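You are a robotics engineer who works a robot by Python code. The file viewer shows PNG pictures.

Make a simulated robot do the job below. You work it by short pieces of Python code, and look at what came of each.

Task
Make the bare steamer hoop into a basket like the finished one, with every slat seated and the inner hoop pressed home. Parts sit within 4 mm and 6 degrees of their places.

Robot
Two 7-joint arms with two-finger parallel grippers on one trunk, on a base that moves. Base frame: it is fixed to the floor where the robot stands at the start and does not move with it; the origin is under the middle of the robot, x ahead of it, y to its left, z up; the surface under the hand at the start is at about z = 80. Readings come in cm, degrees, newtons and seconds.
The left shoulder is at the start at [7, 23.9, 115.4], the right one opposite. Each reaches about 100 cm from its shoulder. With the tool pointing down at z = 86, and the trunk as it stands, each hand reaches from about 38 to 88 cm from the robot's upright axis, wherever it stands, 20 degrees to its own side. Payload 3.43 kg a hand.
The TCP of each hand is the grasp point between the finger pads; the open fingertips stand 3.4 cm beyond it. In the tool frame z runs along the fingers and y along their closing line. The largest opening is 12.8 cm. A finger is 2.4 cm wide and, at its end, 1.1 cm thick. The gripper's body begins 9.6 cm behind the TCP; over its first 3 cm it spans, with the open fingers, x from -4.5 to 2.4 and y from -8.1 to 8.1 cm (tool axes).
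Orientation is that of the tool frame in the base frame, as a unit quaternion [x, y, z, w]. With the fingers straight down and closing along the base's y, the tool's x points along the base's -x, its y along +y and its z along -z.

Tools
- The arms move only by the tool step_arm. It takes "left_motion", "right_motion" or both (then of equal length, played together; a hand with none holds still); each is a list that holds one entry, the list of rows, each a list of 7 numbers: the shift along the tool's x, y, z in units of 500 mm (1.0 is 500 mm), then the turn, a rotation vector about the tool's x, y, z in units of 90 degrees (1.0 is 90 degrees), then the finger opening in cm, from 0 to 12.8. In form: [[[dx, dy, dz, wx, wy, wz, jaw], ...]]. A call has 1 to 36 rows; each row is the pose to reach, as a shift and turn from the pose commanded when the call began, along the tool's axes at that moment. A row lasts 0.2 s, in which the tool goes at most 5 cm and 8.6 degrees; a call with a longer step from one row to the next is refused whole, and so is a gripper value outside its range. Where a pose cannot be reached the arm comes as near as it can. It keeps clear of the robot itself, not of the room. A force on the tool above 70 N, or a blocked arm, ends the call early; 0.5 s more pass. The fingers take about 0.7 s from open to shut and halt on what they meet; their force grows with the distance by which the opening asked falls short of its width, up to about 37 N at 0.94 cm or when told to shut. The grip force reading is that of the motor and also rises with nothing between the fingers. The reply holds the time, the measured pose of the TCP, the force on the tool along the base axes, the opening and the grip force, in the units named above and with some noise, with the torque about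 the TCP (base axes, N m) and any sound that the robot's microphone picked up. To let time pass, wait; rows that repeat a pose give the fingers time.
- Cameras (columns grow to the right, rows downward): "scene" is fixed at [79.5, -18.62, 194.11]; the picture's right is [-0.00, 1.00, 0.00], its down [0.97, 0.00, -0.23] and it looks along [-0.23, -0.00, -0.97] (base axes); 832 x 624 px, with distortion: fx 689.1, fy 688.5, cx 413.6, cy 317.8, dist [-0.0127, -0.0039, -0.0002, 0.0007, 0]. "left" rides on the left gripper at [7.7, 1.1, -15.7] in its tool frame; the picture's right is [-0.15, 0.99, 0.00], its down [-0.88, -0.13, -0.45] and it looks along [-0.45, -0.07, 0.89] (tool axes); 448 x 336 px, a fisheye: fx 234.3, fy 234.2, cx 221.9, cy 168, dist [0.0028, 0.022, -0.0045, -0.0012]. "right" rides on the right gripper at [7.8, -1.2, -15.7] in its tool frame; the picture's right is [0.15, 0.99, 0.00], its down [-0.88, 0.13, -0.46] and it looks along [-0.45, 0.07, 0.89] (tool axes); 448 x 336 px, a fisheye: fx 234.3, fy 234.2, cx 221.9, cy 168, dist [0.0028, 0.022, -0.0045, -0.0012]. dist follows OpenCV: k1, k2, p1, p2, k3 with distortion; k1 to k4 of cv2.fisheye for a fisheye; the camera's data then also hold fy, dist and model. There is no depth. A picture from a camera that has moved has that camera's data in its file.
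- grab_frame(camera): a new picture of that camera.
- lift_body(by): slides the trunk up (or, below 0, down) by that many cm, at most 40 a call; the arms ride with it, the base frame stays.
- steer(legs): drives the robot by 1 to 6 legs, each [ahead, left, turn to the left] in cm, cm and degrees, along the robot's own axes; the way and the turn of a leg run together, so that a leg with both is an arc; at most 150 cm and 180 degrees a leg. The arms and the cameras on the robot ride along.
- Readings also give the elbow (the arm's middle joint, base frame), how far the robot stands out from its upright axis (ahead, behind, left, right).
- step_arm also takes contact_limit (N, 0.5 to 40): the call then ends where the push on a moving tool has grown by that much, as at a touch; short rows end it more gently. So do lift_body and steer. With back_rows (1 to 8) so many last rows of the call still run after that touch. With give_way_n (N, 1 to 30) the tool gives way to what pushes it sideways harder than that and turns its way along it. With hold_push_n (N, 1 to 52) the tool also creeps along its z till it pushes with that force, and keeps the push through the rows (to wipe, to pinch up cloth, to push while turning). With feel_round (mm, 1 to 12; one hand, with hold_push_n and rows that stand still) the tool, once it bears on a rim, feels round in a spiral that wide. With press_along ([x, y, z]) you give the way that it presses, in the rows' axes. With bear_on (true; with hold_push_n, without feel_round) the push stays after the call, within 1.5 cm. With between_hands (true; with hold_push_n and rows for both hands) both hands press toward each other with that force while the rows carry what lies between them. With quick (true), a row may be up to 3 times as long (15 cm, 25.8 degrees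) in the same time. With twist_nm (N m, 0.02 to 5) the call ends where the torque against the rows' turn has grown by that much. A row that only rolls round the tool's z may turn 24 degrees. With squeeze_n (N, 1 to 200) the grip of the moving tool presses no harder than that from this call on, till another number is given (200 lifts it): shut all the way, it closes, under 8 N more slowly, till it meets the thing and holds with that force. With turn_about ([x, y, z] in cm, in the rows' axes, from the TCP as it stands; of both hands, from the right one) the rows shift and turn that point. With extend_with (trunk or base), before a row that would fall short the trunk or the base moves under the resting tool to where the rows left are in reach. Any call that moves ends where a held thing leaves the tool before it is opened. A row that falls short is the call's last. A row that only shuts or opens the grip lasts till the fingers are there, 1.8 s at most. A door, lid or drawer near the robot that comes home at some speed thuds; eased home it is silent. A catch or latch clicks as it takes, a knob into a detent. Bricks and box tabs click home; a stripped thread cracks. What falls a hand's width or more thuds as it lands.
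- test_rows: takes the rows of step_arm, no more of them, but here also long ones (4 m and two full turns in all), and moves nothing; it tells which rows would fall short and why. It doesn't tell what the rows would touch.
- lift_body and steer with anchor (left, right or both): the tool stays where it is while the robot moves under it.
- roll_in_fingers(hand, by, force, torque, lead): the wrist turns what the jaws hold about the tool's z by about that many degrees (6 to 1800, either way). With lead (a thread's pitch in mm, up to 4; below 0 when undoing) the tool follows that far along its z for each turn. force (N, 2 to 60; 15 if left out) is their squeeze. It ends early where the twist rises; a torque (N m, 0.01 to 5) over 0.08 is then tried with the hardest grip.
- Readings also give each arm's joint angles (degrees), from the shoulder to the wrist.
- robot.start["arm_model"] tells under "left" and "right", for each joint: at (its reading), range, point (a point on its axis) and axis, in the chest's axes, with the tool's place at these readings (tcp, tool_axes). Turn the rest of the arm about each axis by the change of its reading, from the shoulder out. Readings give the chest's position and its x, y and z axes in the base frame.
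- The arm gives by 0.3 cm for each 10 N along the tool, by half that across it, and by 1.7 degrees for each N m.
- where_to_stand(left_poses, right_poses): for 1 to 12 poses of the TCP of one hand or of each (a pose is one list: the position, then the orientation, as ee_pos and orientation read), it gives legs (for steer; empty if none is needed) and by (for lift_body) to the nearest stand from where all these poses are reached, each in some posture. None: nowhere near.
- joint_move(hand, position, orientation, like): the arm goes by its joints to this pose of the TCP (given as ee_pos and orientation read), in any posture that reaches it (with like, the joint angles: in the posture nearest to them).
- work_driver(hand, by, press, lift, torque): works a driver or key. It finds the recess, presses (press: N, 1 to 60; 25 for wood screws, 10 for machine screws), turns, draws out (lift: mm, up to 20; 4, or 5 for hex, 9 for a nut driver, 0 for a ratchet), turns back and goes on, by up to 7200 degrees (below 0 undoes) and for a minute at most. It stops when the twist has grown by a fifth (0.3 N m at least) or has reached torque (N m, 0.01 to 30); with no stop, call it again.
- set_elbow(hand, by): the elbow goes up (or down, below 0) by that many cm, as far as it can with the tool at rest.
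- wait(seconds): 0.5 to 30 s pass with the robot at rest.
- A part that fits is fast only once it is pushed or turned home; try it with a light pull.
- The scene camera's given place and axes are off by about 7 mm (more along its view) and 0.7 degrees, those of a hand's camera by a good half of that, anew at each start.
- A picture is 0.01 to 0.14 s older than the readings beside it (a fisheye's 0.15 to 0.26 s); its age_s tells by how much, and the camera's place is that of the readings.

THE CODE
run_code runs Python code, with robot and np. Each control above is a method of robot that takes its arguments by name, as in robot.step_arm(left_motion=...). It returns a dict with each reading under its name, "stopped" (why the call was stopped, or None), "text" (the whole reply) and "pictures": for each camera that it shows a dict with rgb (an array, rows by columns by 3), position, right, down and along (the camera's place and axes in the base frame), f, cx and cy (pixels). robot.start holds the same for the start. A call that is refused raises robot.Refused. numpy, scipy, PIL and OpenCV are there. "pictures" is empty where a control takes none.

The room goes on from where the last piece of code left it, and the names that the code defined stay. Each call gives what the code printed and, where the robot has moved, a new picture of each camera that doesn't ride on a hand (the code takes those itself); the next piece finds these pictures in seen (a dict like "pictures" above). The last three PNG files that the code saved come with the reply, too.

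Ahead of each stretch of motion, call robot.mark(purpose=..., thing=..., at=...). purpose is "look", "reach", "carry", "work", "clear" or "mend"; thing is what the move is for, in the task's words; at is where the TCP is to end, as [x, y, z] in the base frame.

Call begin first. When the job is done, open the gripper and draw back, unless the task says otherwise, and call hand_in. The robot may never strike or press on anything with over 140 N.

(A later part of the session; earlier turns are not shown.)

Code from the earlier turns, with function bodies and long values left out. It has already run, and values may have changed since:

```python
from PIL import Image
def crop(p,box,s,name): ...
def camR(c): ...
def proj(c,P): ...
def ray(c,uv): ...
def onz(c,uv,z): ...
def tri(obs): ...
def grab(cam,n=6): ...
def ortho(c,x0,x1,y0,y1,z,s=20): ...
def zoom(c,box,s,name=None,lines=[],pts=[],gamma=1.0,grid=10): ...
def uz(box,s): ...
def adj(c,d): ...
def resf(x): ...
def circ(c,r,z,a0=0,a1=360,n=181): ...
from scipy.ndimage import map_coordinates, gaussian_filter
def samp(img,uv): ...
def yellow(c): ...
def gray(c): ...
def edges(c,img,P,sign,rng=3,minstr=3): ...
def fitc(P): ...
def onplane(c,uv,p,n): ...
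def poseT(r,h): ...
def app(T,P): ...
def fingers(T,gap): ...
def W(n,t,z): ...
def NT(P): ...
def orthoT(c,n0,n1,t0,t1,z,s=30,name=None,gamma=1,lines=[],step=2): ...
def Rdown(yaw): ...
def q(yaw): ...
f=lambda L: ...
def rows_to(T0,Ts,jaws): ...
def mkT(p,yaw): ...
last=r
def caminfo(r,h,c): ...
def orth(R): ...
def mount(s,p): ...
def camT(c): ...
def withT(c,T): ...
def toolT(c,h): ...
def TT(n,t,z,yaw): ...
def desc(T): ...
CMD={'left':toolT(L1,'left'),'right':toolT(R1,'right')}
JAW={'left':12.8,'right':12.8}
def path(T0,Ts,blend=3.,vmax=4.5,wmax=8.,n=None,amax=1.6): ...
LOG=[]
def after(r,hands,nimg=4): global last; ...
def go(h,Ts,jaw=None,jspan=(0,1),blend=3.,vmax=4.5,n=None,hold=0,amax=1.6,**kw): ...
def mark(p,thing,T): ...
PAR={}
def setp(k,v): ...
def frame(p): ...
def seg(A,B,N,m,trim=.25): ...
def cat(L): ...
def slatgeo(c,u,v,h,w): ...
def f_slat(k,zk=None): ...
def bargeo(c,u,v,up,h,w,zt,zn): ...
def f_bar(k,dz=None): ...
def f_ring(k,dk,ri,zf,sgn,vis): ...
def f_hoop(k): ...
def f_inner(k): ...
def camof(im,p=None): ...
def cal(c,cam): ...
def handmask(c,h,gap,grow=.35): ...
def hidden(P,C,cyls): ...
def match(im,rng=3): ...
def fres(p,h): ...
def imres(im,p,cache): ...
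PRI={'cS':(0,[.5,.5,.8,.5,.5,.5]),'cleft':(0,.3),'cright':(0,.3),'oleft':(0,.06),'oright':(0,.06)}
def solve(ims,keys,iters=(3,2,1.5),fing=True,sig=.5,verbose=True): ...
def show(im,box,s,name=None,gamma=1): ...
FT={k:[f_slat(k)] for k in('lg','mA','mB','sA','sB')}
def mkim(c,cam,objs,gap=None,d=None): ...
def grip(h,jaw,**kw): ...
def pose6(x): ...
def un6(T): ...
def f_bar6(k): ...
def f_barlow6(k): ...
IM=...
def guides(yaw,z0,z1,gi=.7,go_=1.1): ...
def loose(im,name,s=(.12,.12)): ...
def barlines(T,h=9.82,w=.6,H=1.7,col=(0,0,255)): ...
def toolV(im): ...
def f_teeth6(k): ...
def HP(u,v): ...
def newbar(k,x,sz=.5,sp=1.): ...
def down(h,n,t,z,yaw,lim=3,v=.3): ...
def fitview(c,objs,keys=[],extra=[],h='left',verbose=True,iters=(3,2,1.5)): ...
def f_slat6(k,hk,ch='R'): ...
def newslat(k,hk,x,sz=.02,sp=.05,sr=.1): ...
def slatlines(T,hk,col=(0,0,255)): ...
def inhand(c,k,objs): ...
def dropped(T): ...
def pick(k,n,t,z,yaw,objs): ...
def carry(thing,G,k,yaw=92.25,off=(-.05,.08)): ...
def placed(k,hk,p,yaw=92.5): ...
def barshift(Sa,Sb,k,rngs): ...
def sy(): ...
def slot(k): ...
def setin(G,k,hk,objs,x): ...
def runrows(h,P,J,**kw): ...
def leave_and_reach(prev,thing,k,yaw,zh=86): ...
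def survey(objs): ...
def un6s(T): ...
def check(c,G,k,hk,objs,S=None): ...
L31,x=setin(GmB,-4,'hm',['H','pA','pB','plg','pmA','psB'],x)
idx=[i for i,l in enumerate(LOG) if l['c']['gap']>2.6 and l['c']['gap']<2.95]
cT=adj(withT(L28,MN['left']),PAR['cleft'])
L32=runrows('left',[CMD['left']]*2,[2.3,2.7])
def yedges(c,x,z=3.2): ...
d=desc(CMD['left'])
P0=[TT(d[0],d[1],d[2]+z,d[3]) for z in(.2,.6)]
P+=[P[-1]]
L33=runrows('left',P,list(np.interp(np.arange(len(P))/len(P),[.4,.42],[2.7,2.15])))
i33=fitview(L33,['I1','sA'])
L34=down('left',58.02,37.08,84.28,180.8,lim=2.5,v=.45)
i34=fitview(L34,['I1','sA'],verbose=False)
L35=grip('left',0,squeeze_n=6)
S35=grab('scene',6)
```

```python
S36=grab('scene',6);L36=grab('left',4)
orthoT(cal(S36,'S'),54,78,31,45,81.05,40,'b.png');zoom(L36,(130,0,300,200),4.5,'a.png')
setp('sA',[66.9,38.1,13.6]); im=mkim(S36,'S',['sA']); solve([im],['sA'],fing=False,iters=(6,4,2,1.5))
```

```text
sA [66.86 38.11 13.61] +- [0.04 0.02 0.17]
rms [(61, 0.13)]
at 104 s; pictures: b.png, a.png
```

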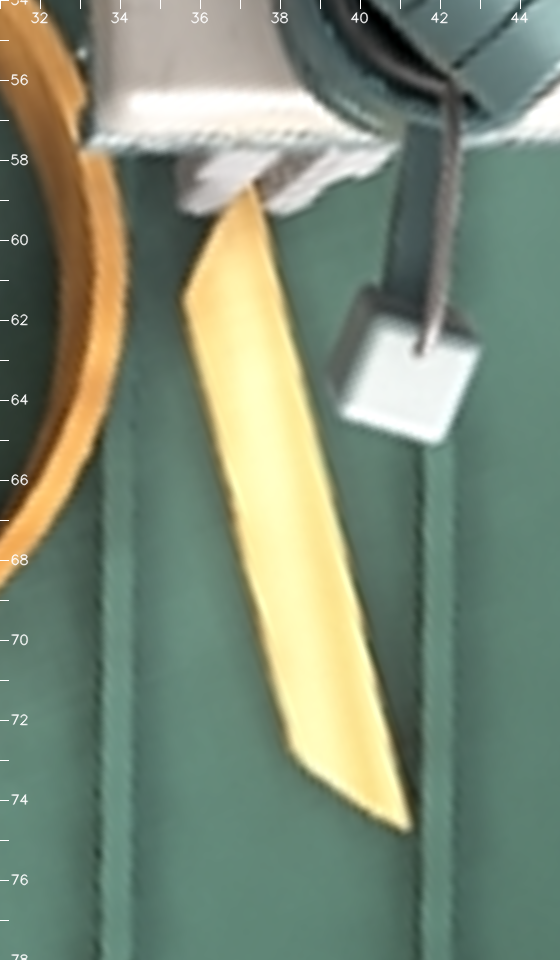

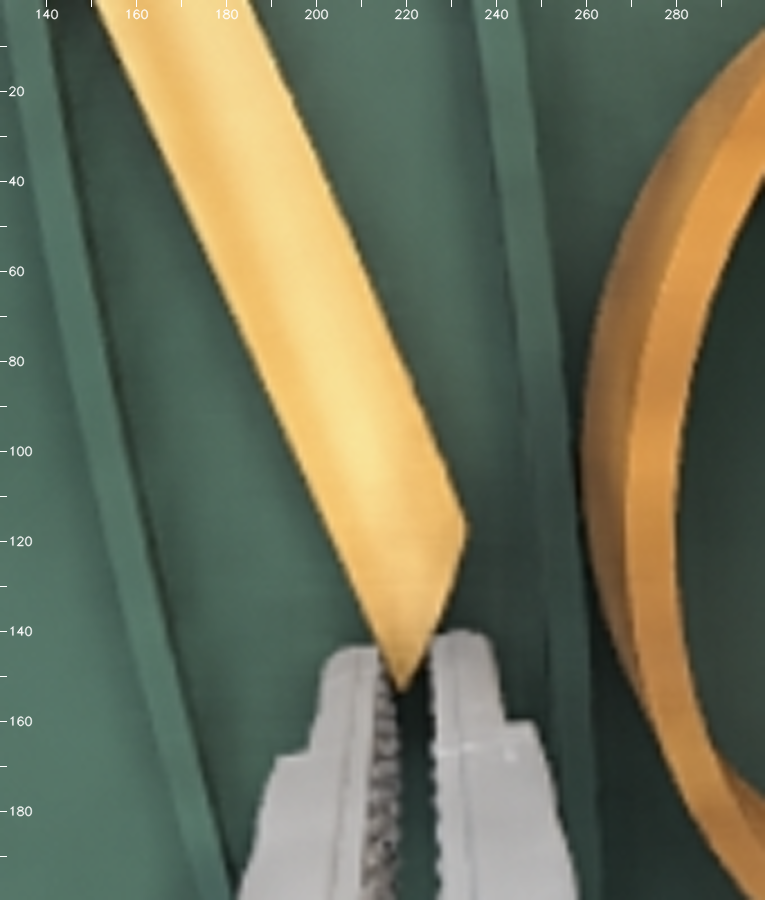

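```python
d=desc(CMD['left'])
mark('reach','near short slat',TT(67.4,38.05,84.3,193.6))
P0=[CMD['left'],TT(d[0],d[1],d[2]+.3,d[3])]
P=P0+path(P0[-1],[TT(d[0],d[1],86.4,d[3]),TT(67.4,38.05,86,193.5)],1.,amax=1.0); P+=[P[-1]]
J=[1.6,1.6,1.6,2.2]+[3.05]*(len(P)-4)
L37=runrows('left',P,J,squeeze_n=20)
setp('sA',[67.5,38.2,13.3])
solve([mkim(L37,'left',['sA'],3.0)],['sA'],fing=False,iters=(10,6,3))
i37=fitview(L37,['I1','sA'],['sA'])
show(i37,(0,0,448,260),3.5,'a.png');
```

```text
left cmd  [ 67.4   38.05  86.   193.5   -0.    -0.  ]
     read [ 67.45  38.    86.08 193.1   -0.14   0.08]
     cam  [ 67.52  38.08  86.11 193.25  -0.09   0.02]
     F [-0.35  0.61  0.1 ] M [-0.01 -0.04 -0.02] gap 3.07 grip 0.1 q [74.3, 64.9, -77.8, 103.6, -97.1, 89.3, 51.6]
t 106.9 stopped: None ["left joints allow a turn about the tool's z of: [220.0, -120.0]"]
sA [67.73 38.11 14.19] +- [0.03 0.01 0.13]
rms [(47, 0.22)]
e57 [-0.03  0.24  0.04 -0.14  0.05  0.1 ] +- [0.05 0.05 0.05 0.1  0.08 0.11]
sA [67.41 38.08 14.1 ] +- [0.05 0.05 0.17]
rms [(93, 0.17)]
tool by vision [ 67.26  38.07  86.2  193.18   0.04   0.12] minus cmd [-0.14  0.02  0.2  -0.32  0.04  0.12]
at 107 s; pictures: scene, a.png
```

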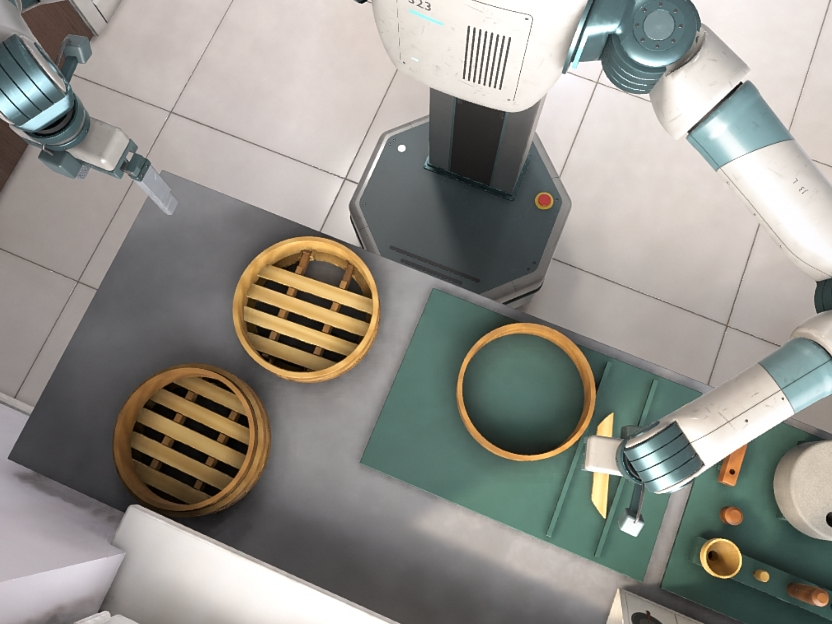

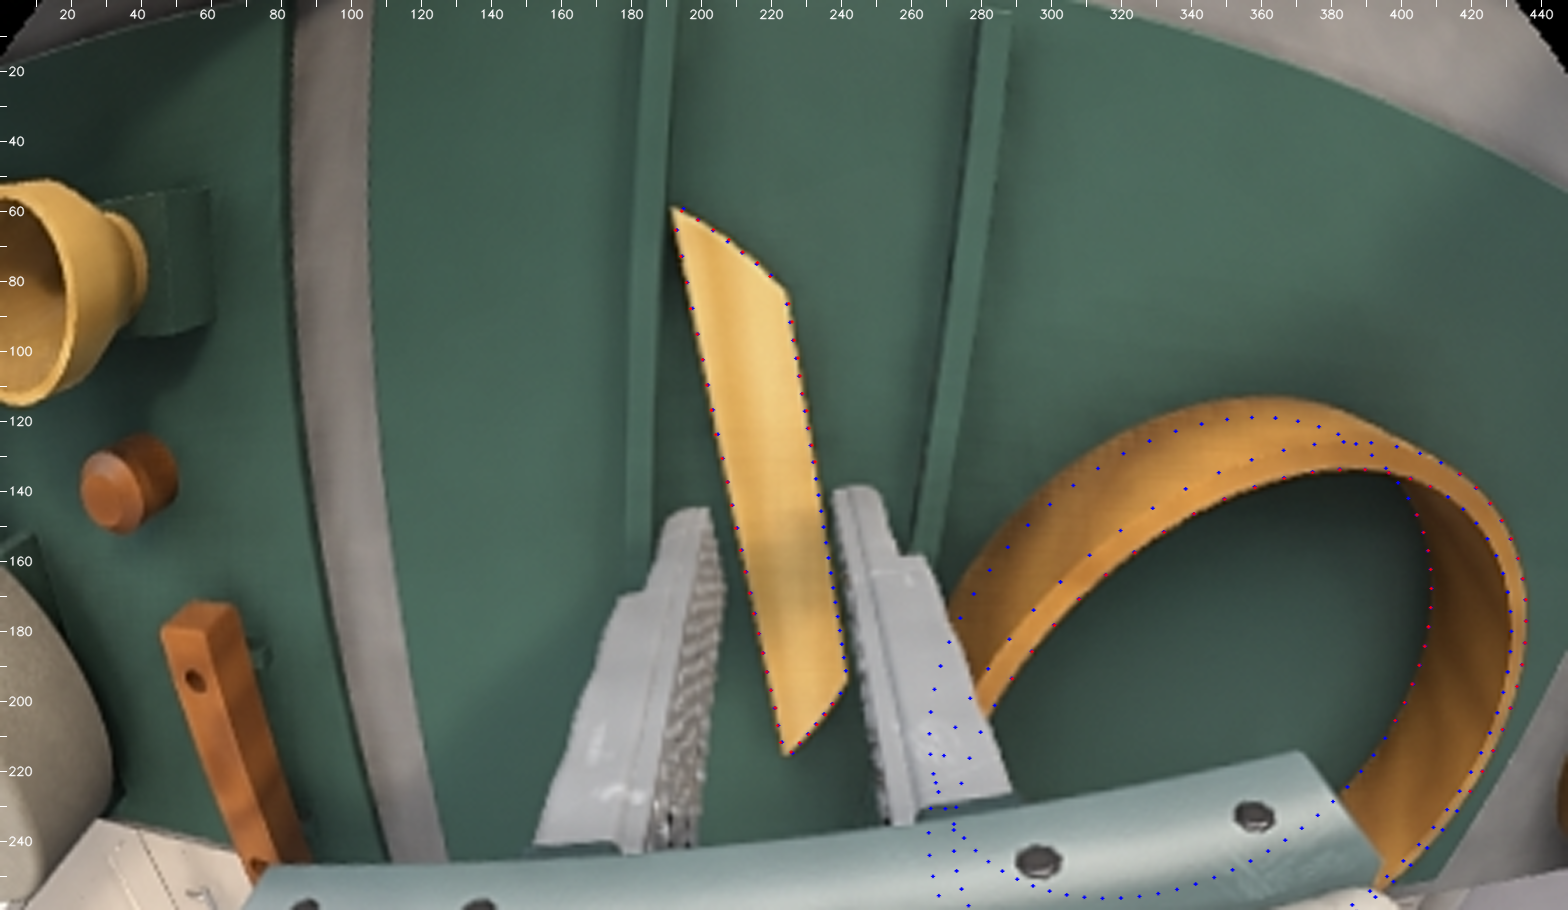

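```python
PAR['pA'][0]=62.27;PAR['pB'][0]=61.92
def slot(k): return np.array([62.06+k*np.cos(np.radians(3)),-15.81+k*np.sin(np.radians(3))])
L38,GsA=pick('sA',67.5,38.03,84.18,194.0,['I1'])
L39=carry('near short slat',GsA,-8,yaw=92.55,off=(-0.03,.15))
OBJ=['H','pA','pB','plg','pmA','psB','pmB']
x=check(L39,GsA,-8,'hs',OBJ)
```

```text
left cmd  [ 67.5   38.03  84.18 194.    -0.    -0.  ]
     read [ 67.41  37.97  84.21 193.68  -0.03   0.11]
     cam  [ 67.48  38.09  84.25 193.69  -0.02   0.04]
     F [ 0.17 -0.15  0.1 ] M [-0.01 -0.01  0.  ] gap 3.07 grip 0.1 q [72.6, 64.5, -78.3, 103.2, -98.3, 87.4, 52.1]
t 108.5 stopped: None ["left joints allow a turn about the tool's z of: [220.0, -120.0]"]
tool by vision [ 67.52  37.9   84.4  193.74   0.     0.09] minus cmd [ 0.02 -0.13  0.22 -0.26  0.    0.09]
left cmd  [ 67.5   38.03  84.18 194.    -0.    -0.  ]
     read [ 67.4   37.95  84.22 194.13  -0.11  -0.04]
     cam  [ 67.41  38.07  84.36 194.12  -0.03   0.  ]
     F [-0.84  0.21  0.8 ] M [ 0.06 -0.04 -0.03] gap 2.31 grip 18.0 q [72.5, 64.5, -78.2, 103.2, -98.4, 87.5, 52.6]
t 109.2 stopped: None ["left joints allow a turn about the tool's z of: [220.0, -120.0]"]
e59 [ 0.12 -0.06  0.02 -0.    0.03 -0.03] +- [0.05 0.04 0.06 0.1  0.09 0.11]
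gsA [67.4  37.93 81.06 14.35 -0.    0.  ] +- [0.05 0.05 0.02 0.17 0.05 0.1 ]
rms [(77, 0.14)]
tool by vision [ 67.46  37.94  84.31 194.16  -0.03   0.01] minus cmd [-0.04 -0.09  0.13  0.16 -0.03  0.01]
in hand [-0.06 -0.02  3.25] -179.8088335944324
left cmd  [ 54.03 -16.14  89.9   92.55  -0.    -0.  ]
     read [ 53.9  -16.13  89.98  92.48  -0.1    0.06]
     cam  [ 54.02 -16.04  90.03  92.52  -0.27   0.01]
     F [-0.39 -0.37  0.1 ] M [-0.03 -0.03  0.02] gap 2.31 grip 17.8 q [82.5, 1.9, -85.4, 110.0, -96.1, 96.6, 20.1]
t 114.2 stopped: None ["left joints allow a turn about the tool's z of: [190.0, -150.0]"]
e60 [-0.04 -0.29 -0.01  0.13  0.02 -0.03] +- [0.04 0.05 0.04 0.09 0.09 0.07]
rms [(233, 0.29)]
tool by vision [ 54.02 -16.34  89.9   92.56  -0.25   0.13] minus cmd [-0.01 -0.2  -0.    0.01 -0.25  0.13]
slat [ 54.05 -16.29  86.64  92.75  -0.12   0.27] slot [ 54.07 -16.23] to go [0.02 0.06]
at 114 s; pictures: scene, a.png, b.png
```

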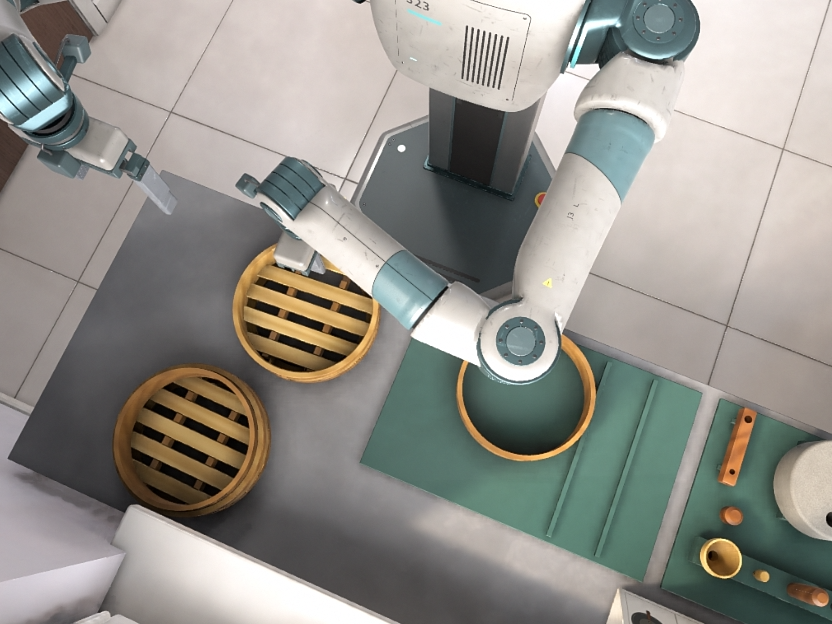

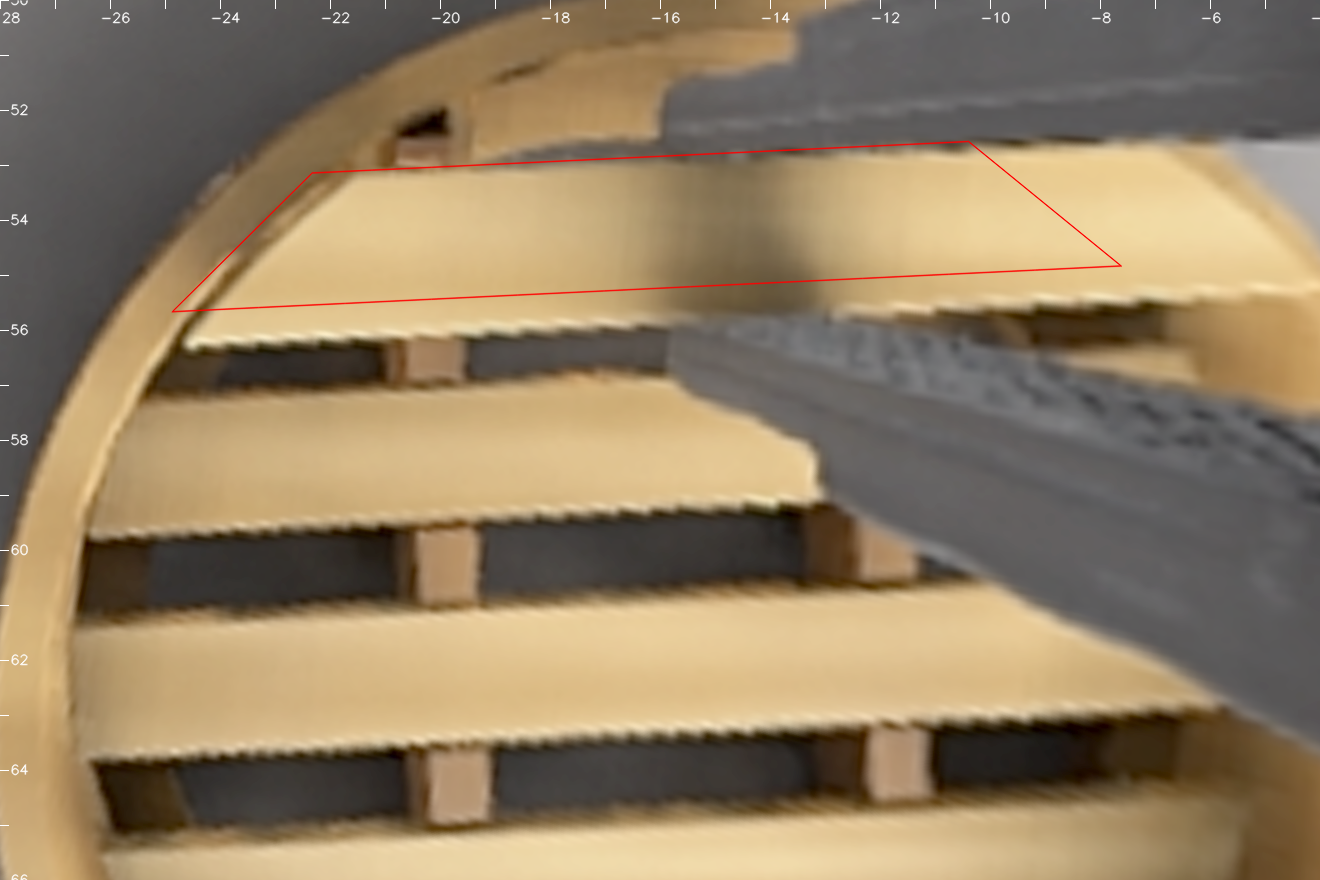

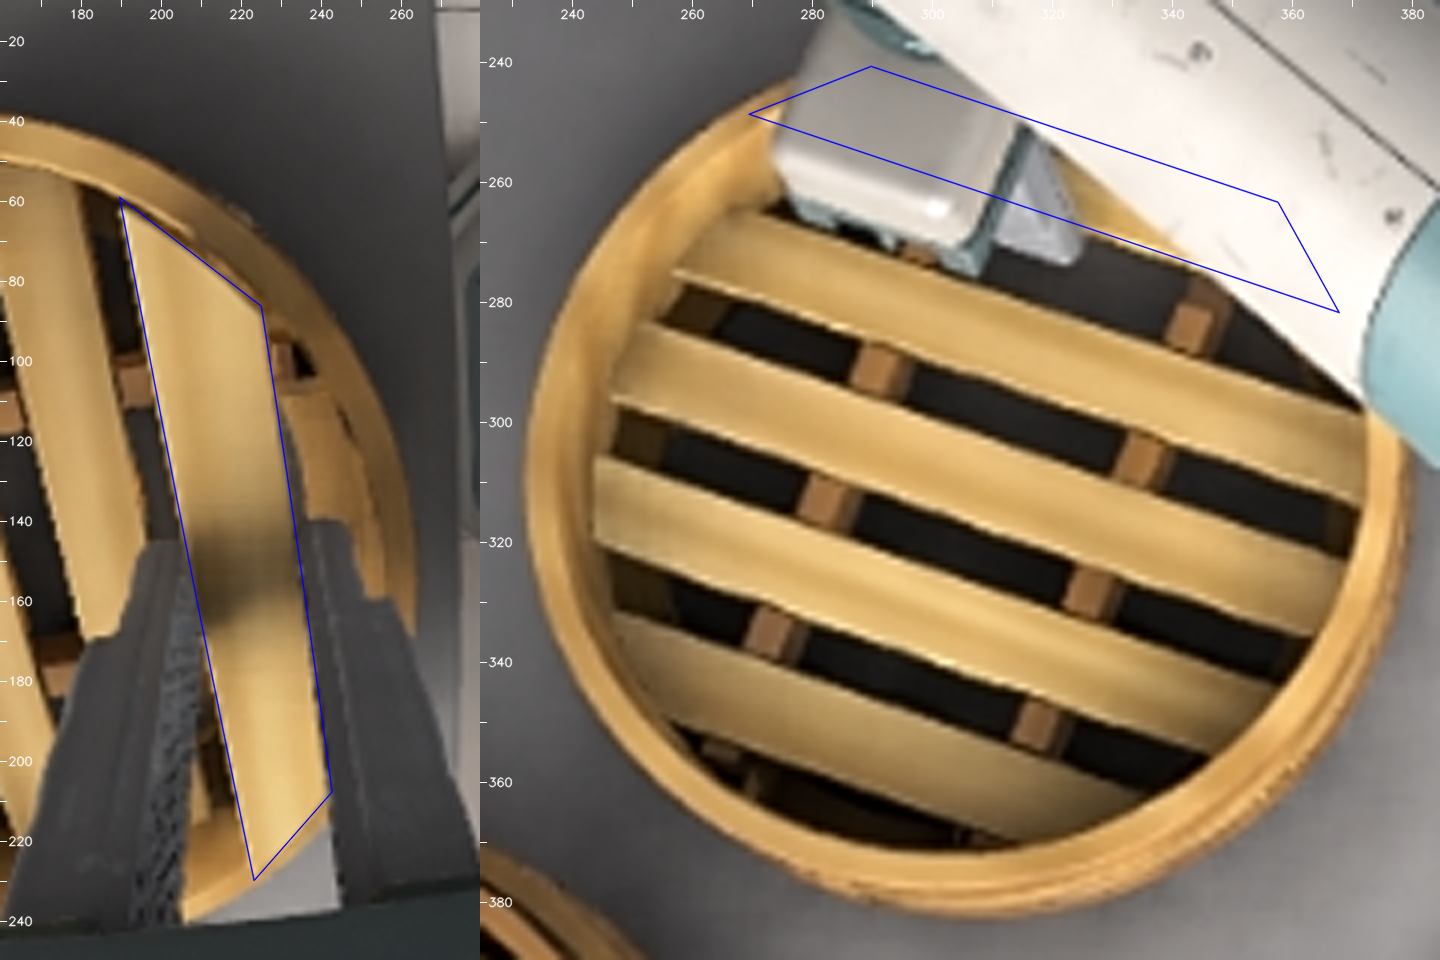

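```python
x[3]-=.2
L40,x=setin(GsA,-8,'hs',OBJ,x)
```

```text
left cmd  [ 54.05 -16.08  86.24  92.5   -0.    -0.  ]
     read [ 53.96 -16.17  86.22  92.48  -0.1    0.06]
     cam  [ 53.99 -16.09  86.2   92.45  -0.26  -0.06]
     F [ 0.28  0.65 -0.1 ] M [-0.04  0.01  0.01] gap 2.31 grip 17.8 q [79.6, 2.2, -88.4, 109.4, -99.9, 94.5, 19.4]
t 115.7 stopped: None ["left joints allow a turn about the tool's z of: [190.0, -160.0]"]
e61 [-0.12 -0.07 -0.12  0.05 -0.04 -0.12] +- [0.03 0.04 0.03 0.09 0.09 0.07]
rms [(233, 0.29)]
tool by vision [ 54.11 -16.23  86.27  92.54  -0.35  -0.  ] minus cmd [ 0.06 -0.15  0.03  0.03 -0.35 -0.  ]
slat [ 54.14 -16.17  83.02  92.73   0.01   0.37] slot [ 54.07 -16.23] to go [-0.07 -0.06]
left cmd  [ 54.   -16.13  85.34  92.5   -0.    -0.  ]
     read [ 54.03 -16.12  85.74  92.48  -0.1    0.06]
     cam  [ 54.05 -16.14  85.66  92.57  -0.25   0.09]
     F [-0.93  0.17  0.  ] M [ 0.02 -0.02 -0.01] gap 2.31 grip 17.5 q [79.1, 2.2, -88.9, 109.3, -100.5, 94.2, 19.3]
t 117.2 stopped: stopped in row 5 (left hand): the force on the tool changed by as much as was asked; the commanded pose now lies on the row's line, as far along as the tool got ["left joints allow a turn about the tool's z of: [190.0, -160.0]", "stopped in row 5 (left hand): the force on the tool changed by as much as was asked; the commanded pose now lies on the row's line, as far along as the tool got"]
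e62 [-0.01 -0.16  0.04  0.08  0.01 -0.07] +- [0.03 0.04 0.03 0.09 0.09 0.07]
rms [(221, 0.28)]
tool by vision [ 54.05 -16.29  85.54  92.64  -0.26   0.17] minus cmd [ 0.04 -0.16 -0.13  0.14 -0.26  0.17]
slat [ 54.07 -16.23  82.29  92.83  -0.15   0.27] slot [ 54.07 -16.23] to go [-0.    0.01]
at 117 s; pictures: scene, a.png, b.png
```

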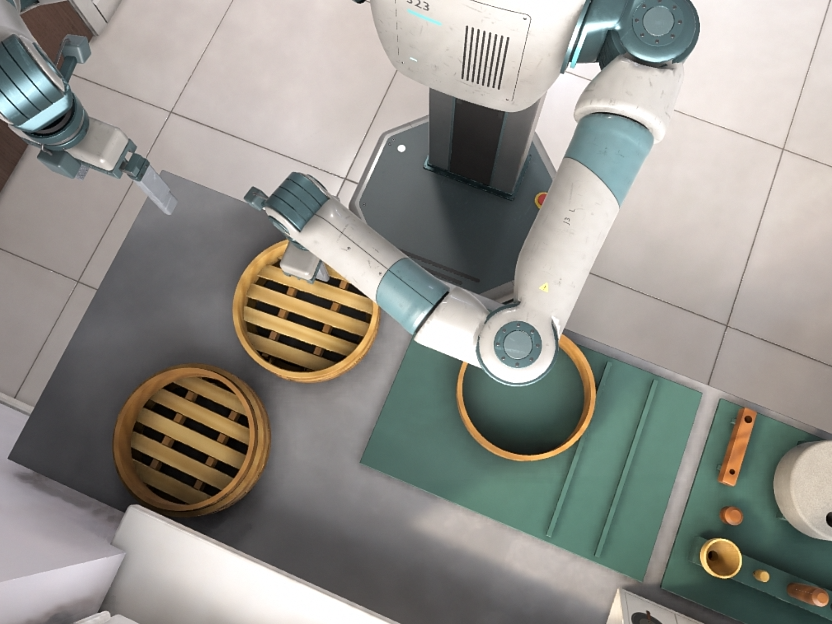

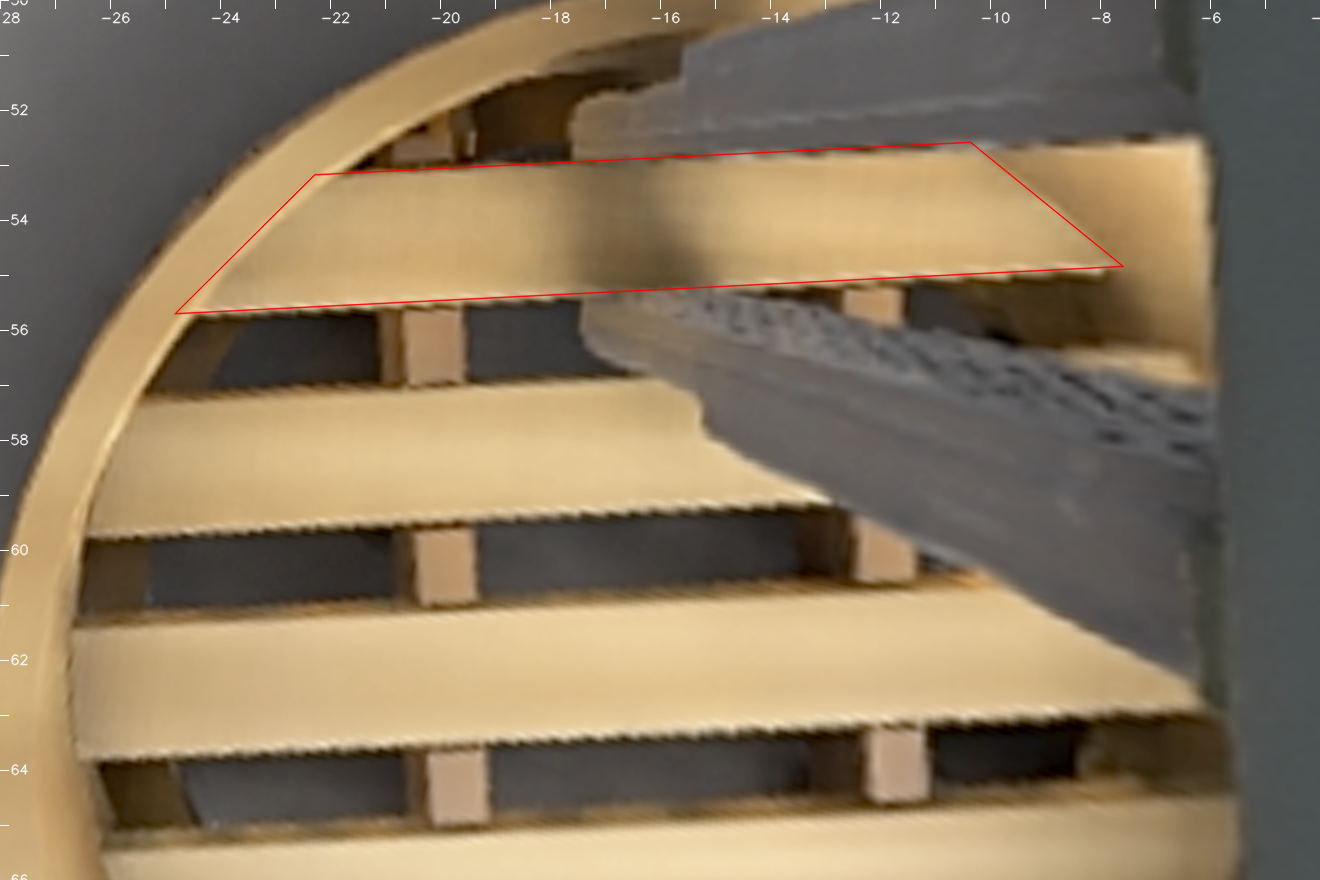

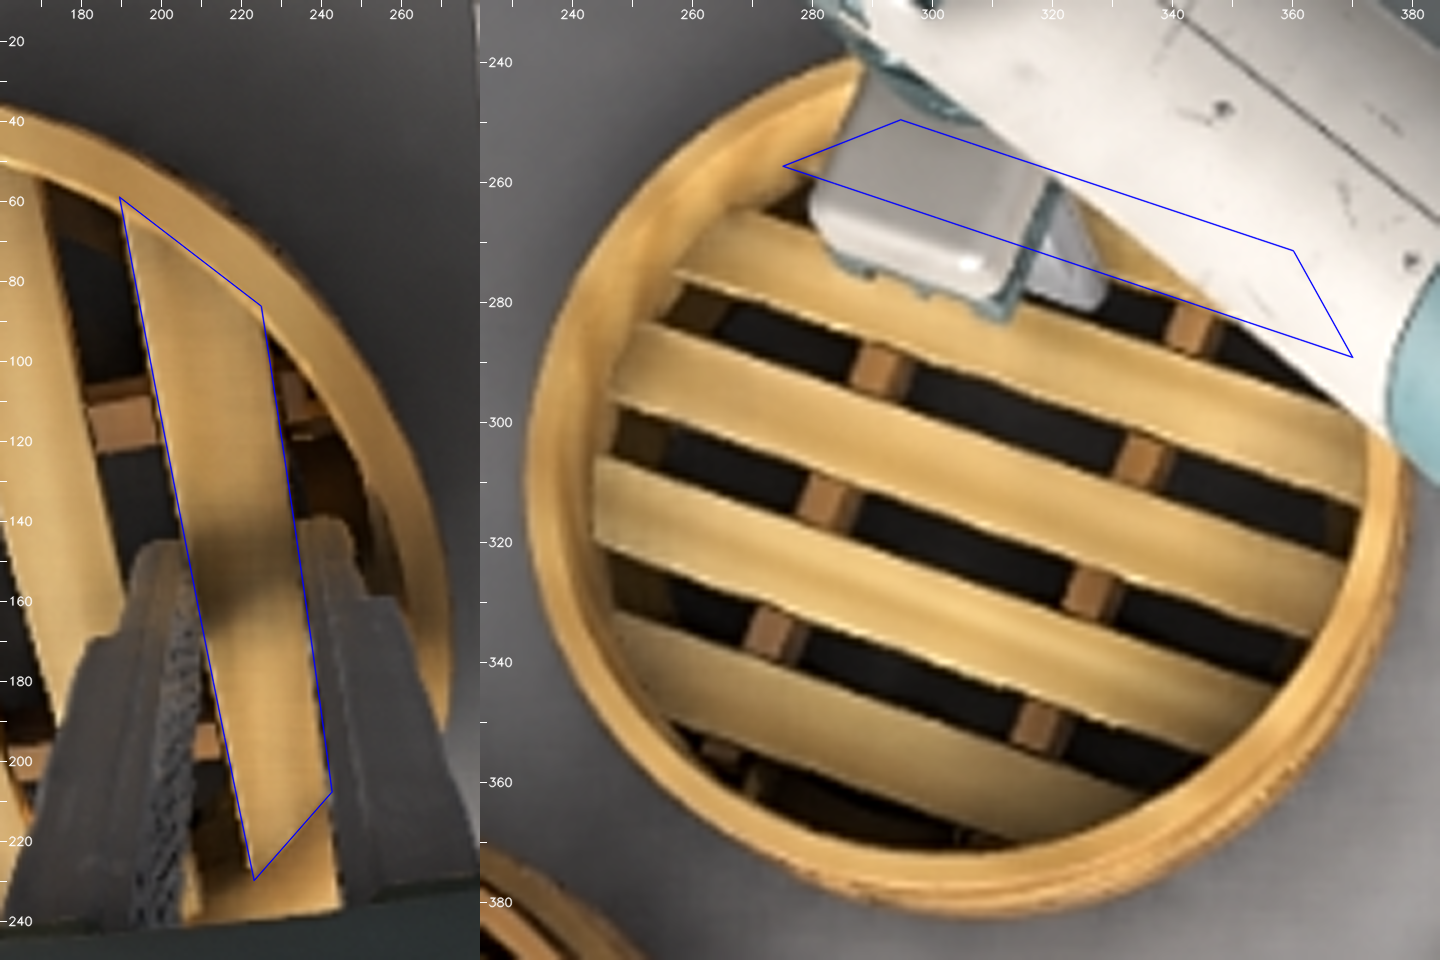

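```python
placed('psA','hs',x[:2],x[3]+180)
d=desc(CMD['left'])
mark('clear','near short slat',TT(d[0],d[1],92.5,d[3])); L41=runrows('left',[CMD['left']]*2,[2.3,2.64])
print(yedges(L40,2.3),yedges(L41,2.3))
setp('Fc',[88.8,-24.2]);setp('Fd',[PAR['Id'][0],PAR['Id'][1],87.0]);PRI['Fd']=(PAR['Fd'].copy(),[.02,.02,3])
FT['F']=[f_ring('Fc','Fd',0,lambda p:p['Fd'][2],1,'farback'),dict(f_ring('Fc','Fd',0,lambda p:p['Fd'][2],1,'front'),ch='R'),dict(f_ring('Fc','Fd',1,lambda p:p['Fd'][2],-1,'back'),ch='R')]
def rings(c,zi):
    C=W(*c[:2],0); return [(circ(C,PAR['Id'][0],zi),(255,0,0)),(circ(C,PAR['Id'][1],zi),(255,0,0)),(circ(C,PAR['Hd'][0],PAR['Hd'][2]),(0,0,255))]
fi=[dict(IM[i],feats=FT['F'],cyl=['H']) for i in(0,1,2,4,5)]
solve(fi,['Fc','Fd'],fing=False)
B=rings(PAR['Fc'],PAR['Fd'][2])
Image.fromarray(np.hstack([zoom(camof(fi[0]),(105,355,280,525),5,lines=B,gamma=.7),zoom(camof(fi[1]),(0,170,70,255),10,lines=B,gamma=.7)])).save('a.png')
R41=grab('right',6);R41['gap']=12.8
i41=fitview(R41,['H','plg','pmA','psB','pmB'],h='right')
print(desc(poseT(last,'right')),last['right_joint angles'])
```

```text
left cmd  [ 54.   -16.13  85.67  92.5   -0.    -0.  ]
     read [ 54.05 -16.07  85.76  92.48  -0.06  -0.1 ]
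     cam  [ 53.96 -16.06  85.7   92.47  -0.01  -0.11]
     F [ 0.61  0.35 -0.6 ] M [ 0.01  0.02 -0.03] gap 2.67 grip 0.1 q [79.1, 2.2, -88.8, 109.1, -100.3, 94.2, 19.2]
t 118.3 stopped: None ["left joints allow a turn about the tool's z of: [190.0, -160.0]"]
[-9.2  -6.84 -5.16 -2.8  -1.26  1.18  2.7   3.87] [-9.33 -6.95 -5.38 -2.98 -1.3   1.15  2.75  3.97]
Fc [ 88.63 -24.19] +- [0.02 0.02]
Fd [10.92 10.2  87.08] +- [0.01 0.01 0.03]
rms [(57, 0.26), (82, 0.24), (25, 0.13), (24, 0.22), (26, 0.15)]
e63 [ 0.02 -0.07 -0.15  0.03  0.08  0.01] +- [0.09 0.08 0.09 0.1  0.09 0.1 ]
rms [(146, 0.68)]
tool by vision [ 59.32 -40.56 109.42  -0.19  -0.    -0.12] minus cmd [-0.06 -0.04  0.01  0.03 -0.05 -0.02]
[ 59.43 -40.68 109.29  -0.2    0.13  -0.09] [93.0, 60.5, -63.6, 116.8, -74.7, 114.9, -120.0]
at 118 s; pictures: scene, a.png
```

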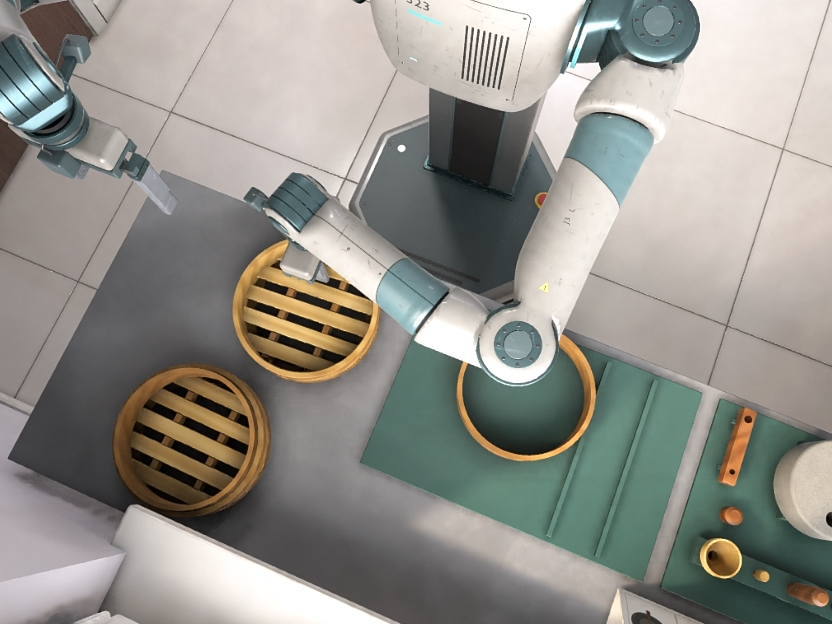

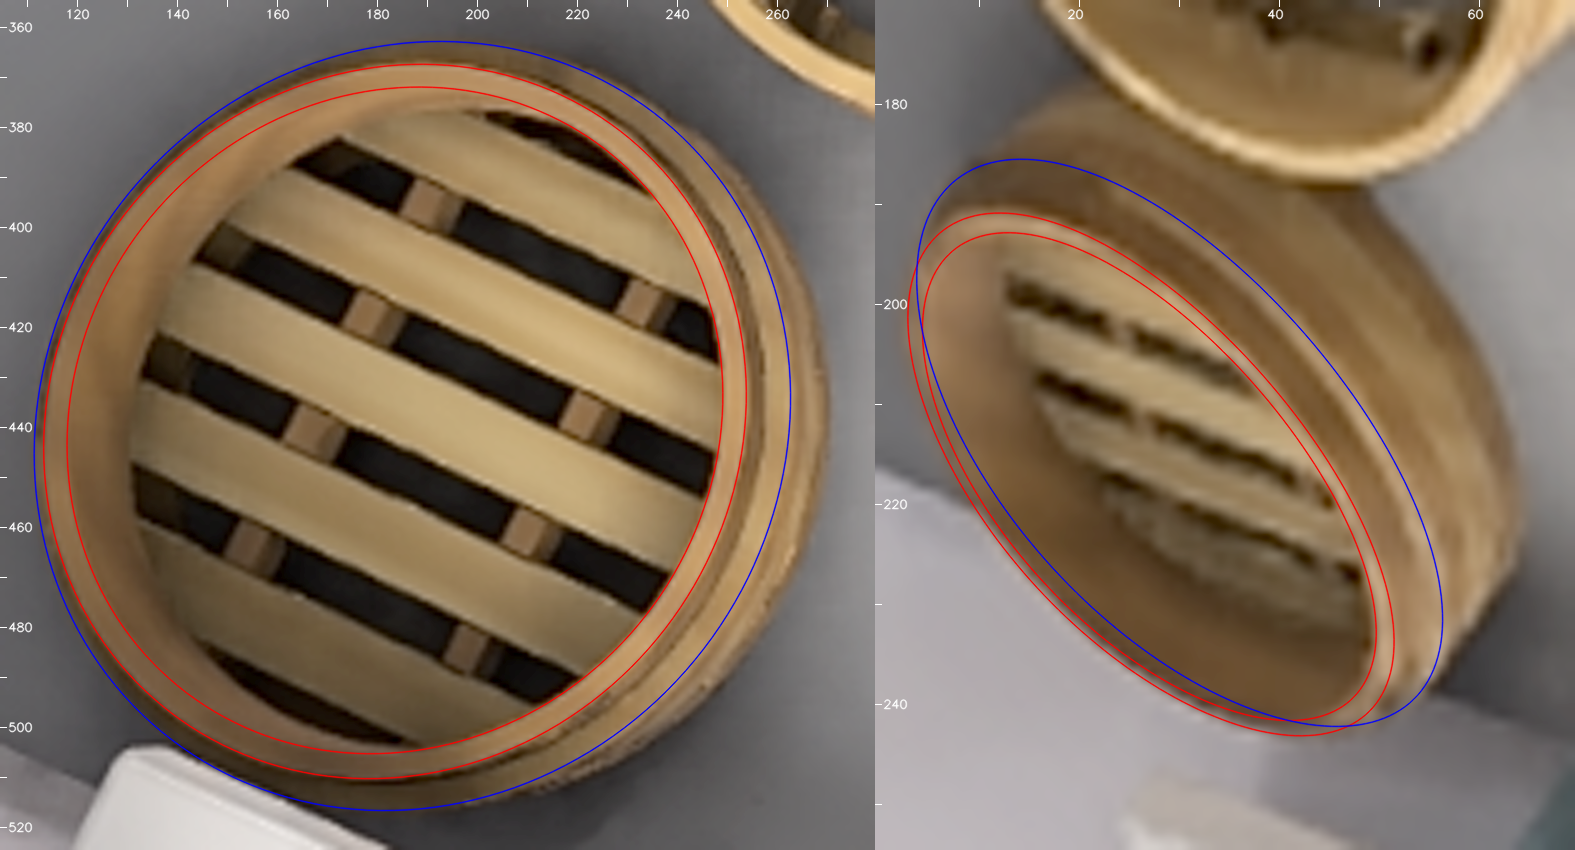

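```python
S41=grab('scene',6); solve([mkim(S41,'S',['I1'])],['I1'],fing=False)
In,It=PAR['I1']; RM=10.53
def run2(PL,PR,JL,JR,test=False,**kw):
    a=dict(left_motion=[rows_to(CMD['left'],PL,JL)],right_motion=[rows_to(CMD['right'],PR,JR)])
    if test:
        t=robot.test_rows(**a)['text']; print(t); assert 'every row is in reach' in t
    r=robot.step_arm(**a,**kw)
    CMD['left']=PL[-1].copy();CMD['right']=PR[-1].copy();JAW['left']=JL[-1];JAW['right']=JR[-1]
    o=after(r,['left','right']); return o['left'],o['right']
d=desc(CMD['left'])
P0=[TT(d[0],d[1],d[2]+z,d[3]) for z in(.2,.6)]
PL=P0+path(P0[-1],[TT(d[0],d[1],93,d[3]),TT(In,It+RM,93,0),TT(In,It+RM,89.8,0)],2.2,amax=1.2)
m=len(PL); lag=4
PR=[CMD['right']]*lag+path(CMD['right'],[TT(In,It-RM-2,94,0),TT(In,It-RM,89.8,0)],3,amax=1.0,n=m-lag)
PL+=[PL[-1]];PR+=[PR[-1]];m+=1
print(m,np.array([[*(desc(a)-desc(b))[:3],desc(a)[3]] for a,b in zip(PL,PR)]).T.round(0))
JL=[2.64]*m; JR=list(np.interp(np.arange(m),[lag,lag+7],[12.8,2.6]))
sep=min((desc(a)-desc(b))[1] for a,b in zip(PL,PR)); assert sep>20.5
mark('reach','inner hoop',TT(In,It+RM,87.6,0))
L42,R42=run2(PL,PR,JL,JR,test=True)
iL=fitview(L42,['I1']);iR=fitview(R42,['I1','H'],h='right')
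Image.fromarray(np.vstack([show(iL,(0,0,448,250),3),show(iR,(0,0,448,250),3)])).save('a.png')
for k in('plg','pmA','psB','pmB'): PAR[k][0]+=.1
S42=survey(['plg','pmA','psB','pmB'])
```

```text
I1 [61.52 22.41] +- [0.02 0.02]
rms [(55, 0.11)]
21 [[ -5.  -5.  -5.  -5.  -5.  -5.  -5.  -4.  -4.  -3.  -3.  -2.  -2.  -2.  -1.  -1.  -0.  -0.   0.   0.   0.]
 [ 24.  24.  24.  24.  24.  24.  26.  26.  25.  25.  24.  24.  23.  23.  22.  22.  22.  22.  21.  21.  21.]
 [-24. -23. -23. -21. -18. -16. -15. -14. -12. -11.  -9.  -8.  -7.  -5.  -4.  -2.  -1.  -0.   0.   0.   0.]
 [ 93.  93.  93.  93.  92.  88.  81.  73.  65.  57.  49.  42.  34.  26.  18.  10.   3.   0.  -0.  -0.  -0.]]
every row is in reach
left cmd  [61.52 32.94 89.8  -0.   -0.   -0.  ]
     read [61.49 32.96 89.94  0.14 -0.   -0.  ]
     cam  [61.55 32.87 89.89  0.14 -0.06  0.08]
     F [ 0.97 -0.26  1.2 ] M [0.01 0.02 0.  ] gap 2.67 grip 0.0 q [77.7, 66.7, -77.6, 118.7, -94.0, 93.1, -128.2]
right cmd  [61.52 11.88 89.8  -0.   -0.   -0.  ]
     read [61.36 11.68 89.82  0.14  0.09  0.13]
     cam  [61.29 12.04 89.78  0.2   0.11  0.14]
     F [-0.72 -0.07  0.6 ] M [ 0.02 -0.02 -0.01] gap 2.59 grip 0.2 q [90.4, -5.1, -93.7, 89.3, -89.7, 86.4, -86.0]
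t 123.5 stopped: None ["left joints allow a turn about the tool's z of: [40.0, -300.0]", "right joints allow a turn about the tool's z of: [260.0, -80.0]"]
e64 [ 0.13 -0.05 -0.11 -0.    0.05  0.02] +- [0.04 0.05 0.03 0.08 0.09 0.11]
rms [(84, 0.13)]
tool by vision [61.49 33.03 89.96  0.15 -0.07  0.03] minus cmd [-0.04  0.09  0.16  0.15 -0.07  0.03]
e65 [-0.07  0.03  0.14 -0.07  0.03  0.03] +- [0.03 0.04 0.02 0.08 0.06 0.04]
rms [(105, 0.2)]
tool by vision [61.41 11.99 89.68  0.18  0.05  0.1 ] minus cmd [-0.11  0.11 -0.12  0.18  0.05  0.1 ]
H [ 62.04 -15.78] +- [0.03 0.03]
plg [ 62.29 -15.9   82.37  92.77   0.    -0.  ] +- [0.02 0.01 0.03 0.2  0.05 0.1 ]
pmA [ 66.18 -15.69  82.37  92.65  -0.     0.  ] +- [0.01 0.01 0.03 0.14 0.05 0.1 ]
psB [ 70.16 -15.48  82.37  92.56   0.    -0.  ] +- [0.01 0.01 0.03 0.21 0.05 0.1 ]
pmB [ 57.97 -16.11  82.37 273.37   0.     0.  ] +- [0.03 0.01 0.03 0.5  0.05 0.1 ]
rms [(170, 0.18)]
bars [(np.float64(-0.5), np.float64(0.36)), (np.float64(0.49), np.float64(0.01))]
at 123 s; pictures: scene, a.png, b.png
```

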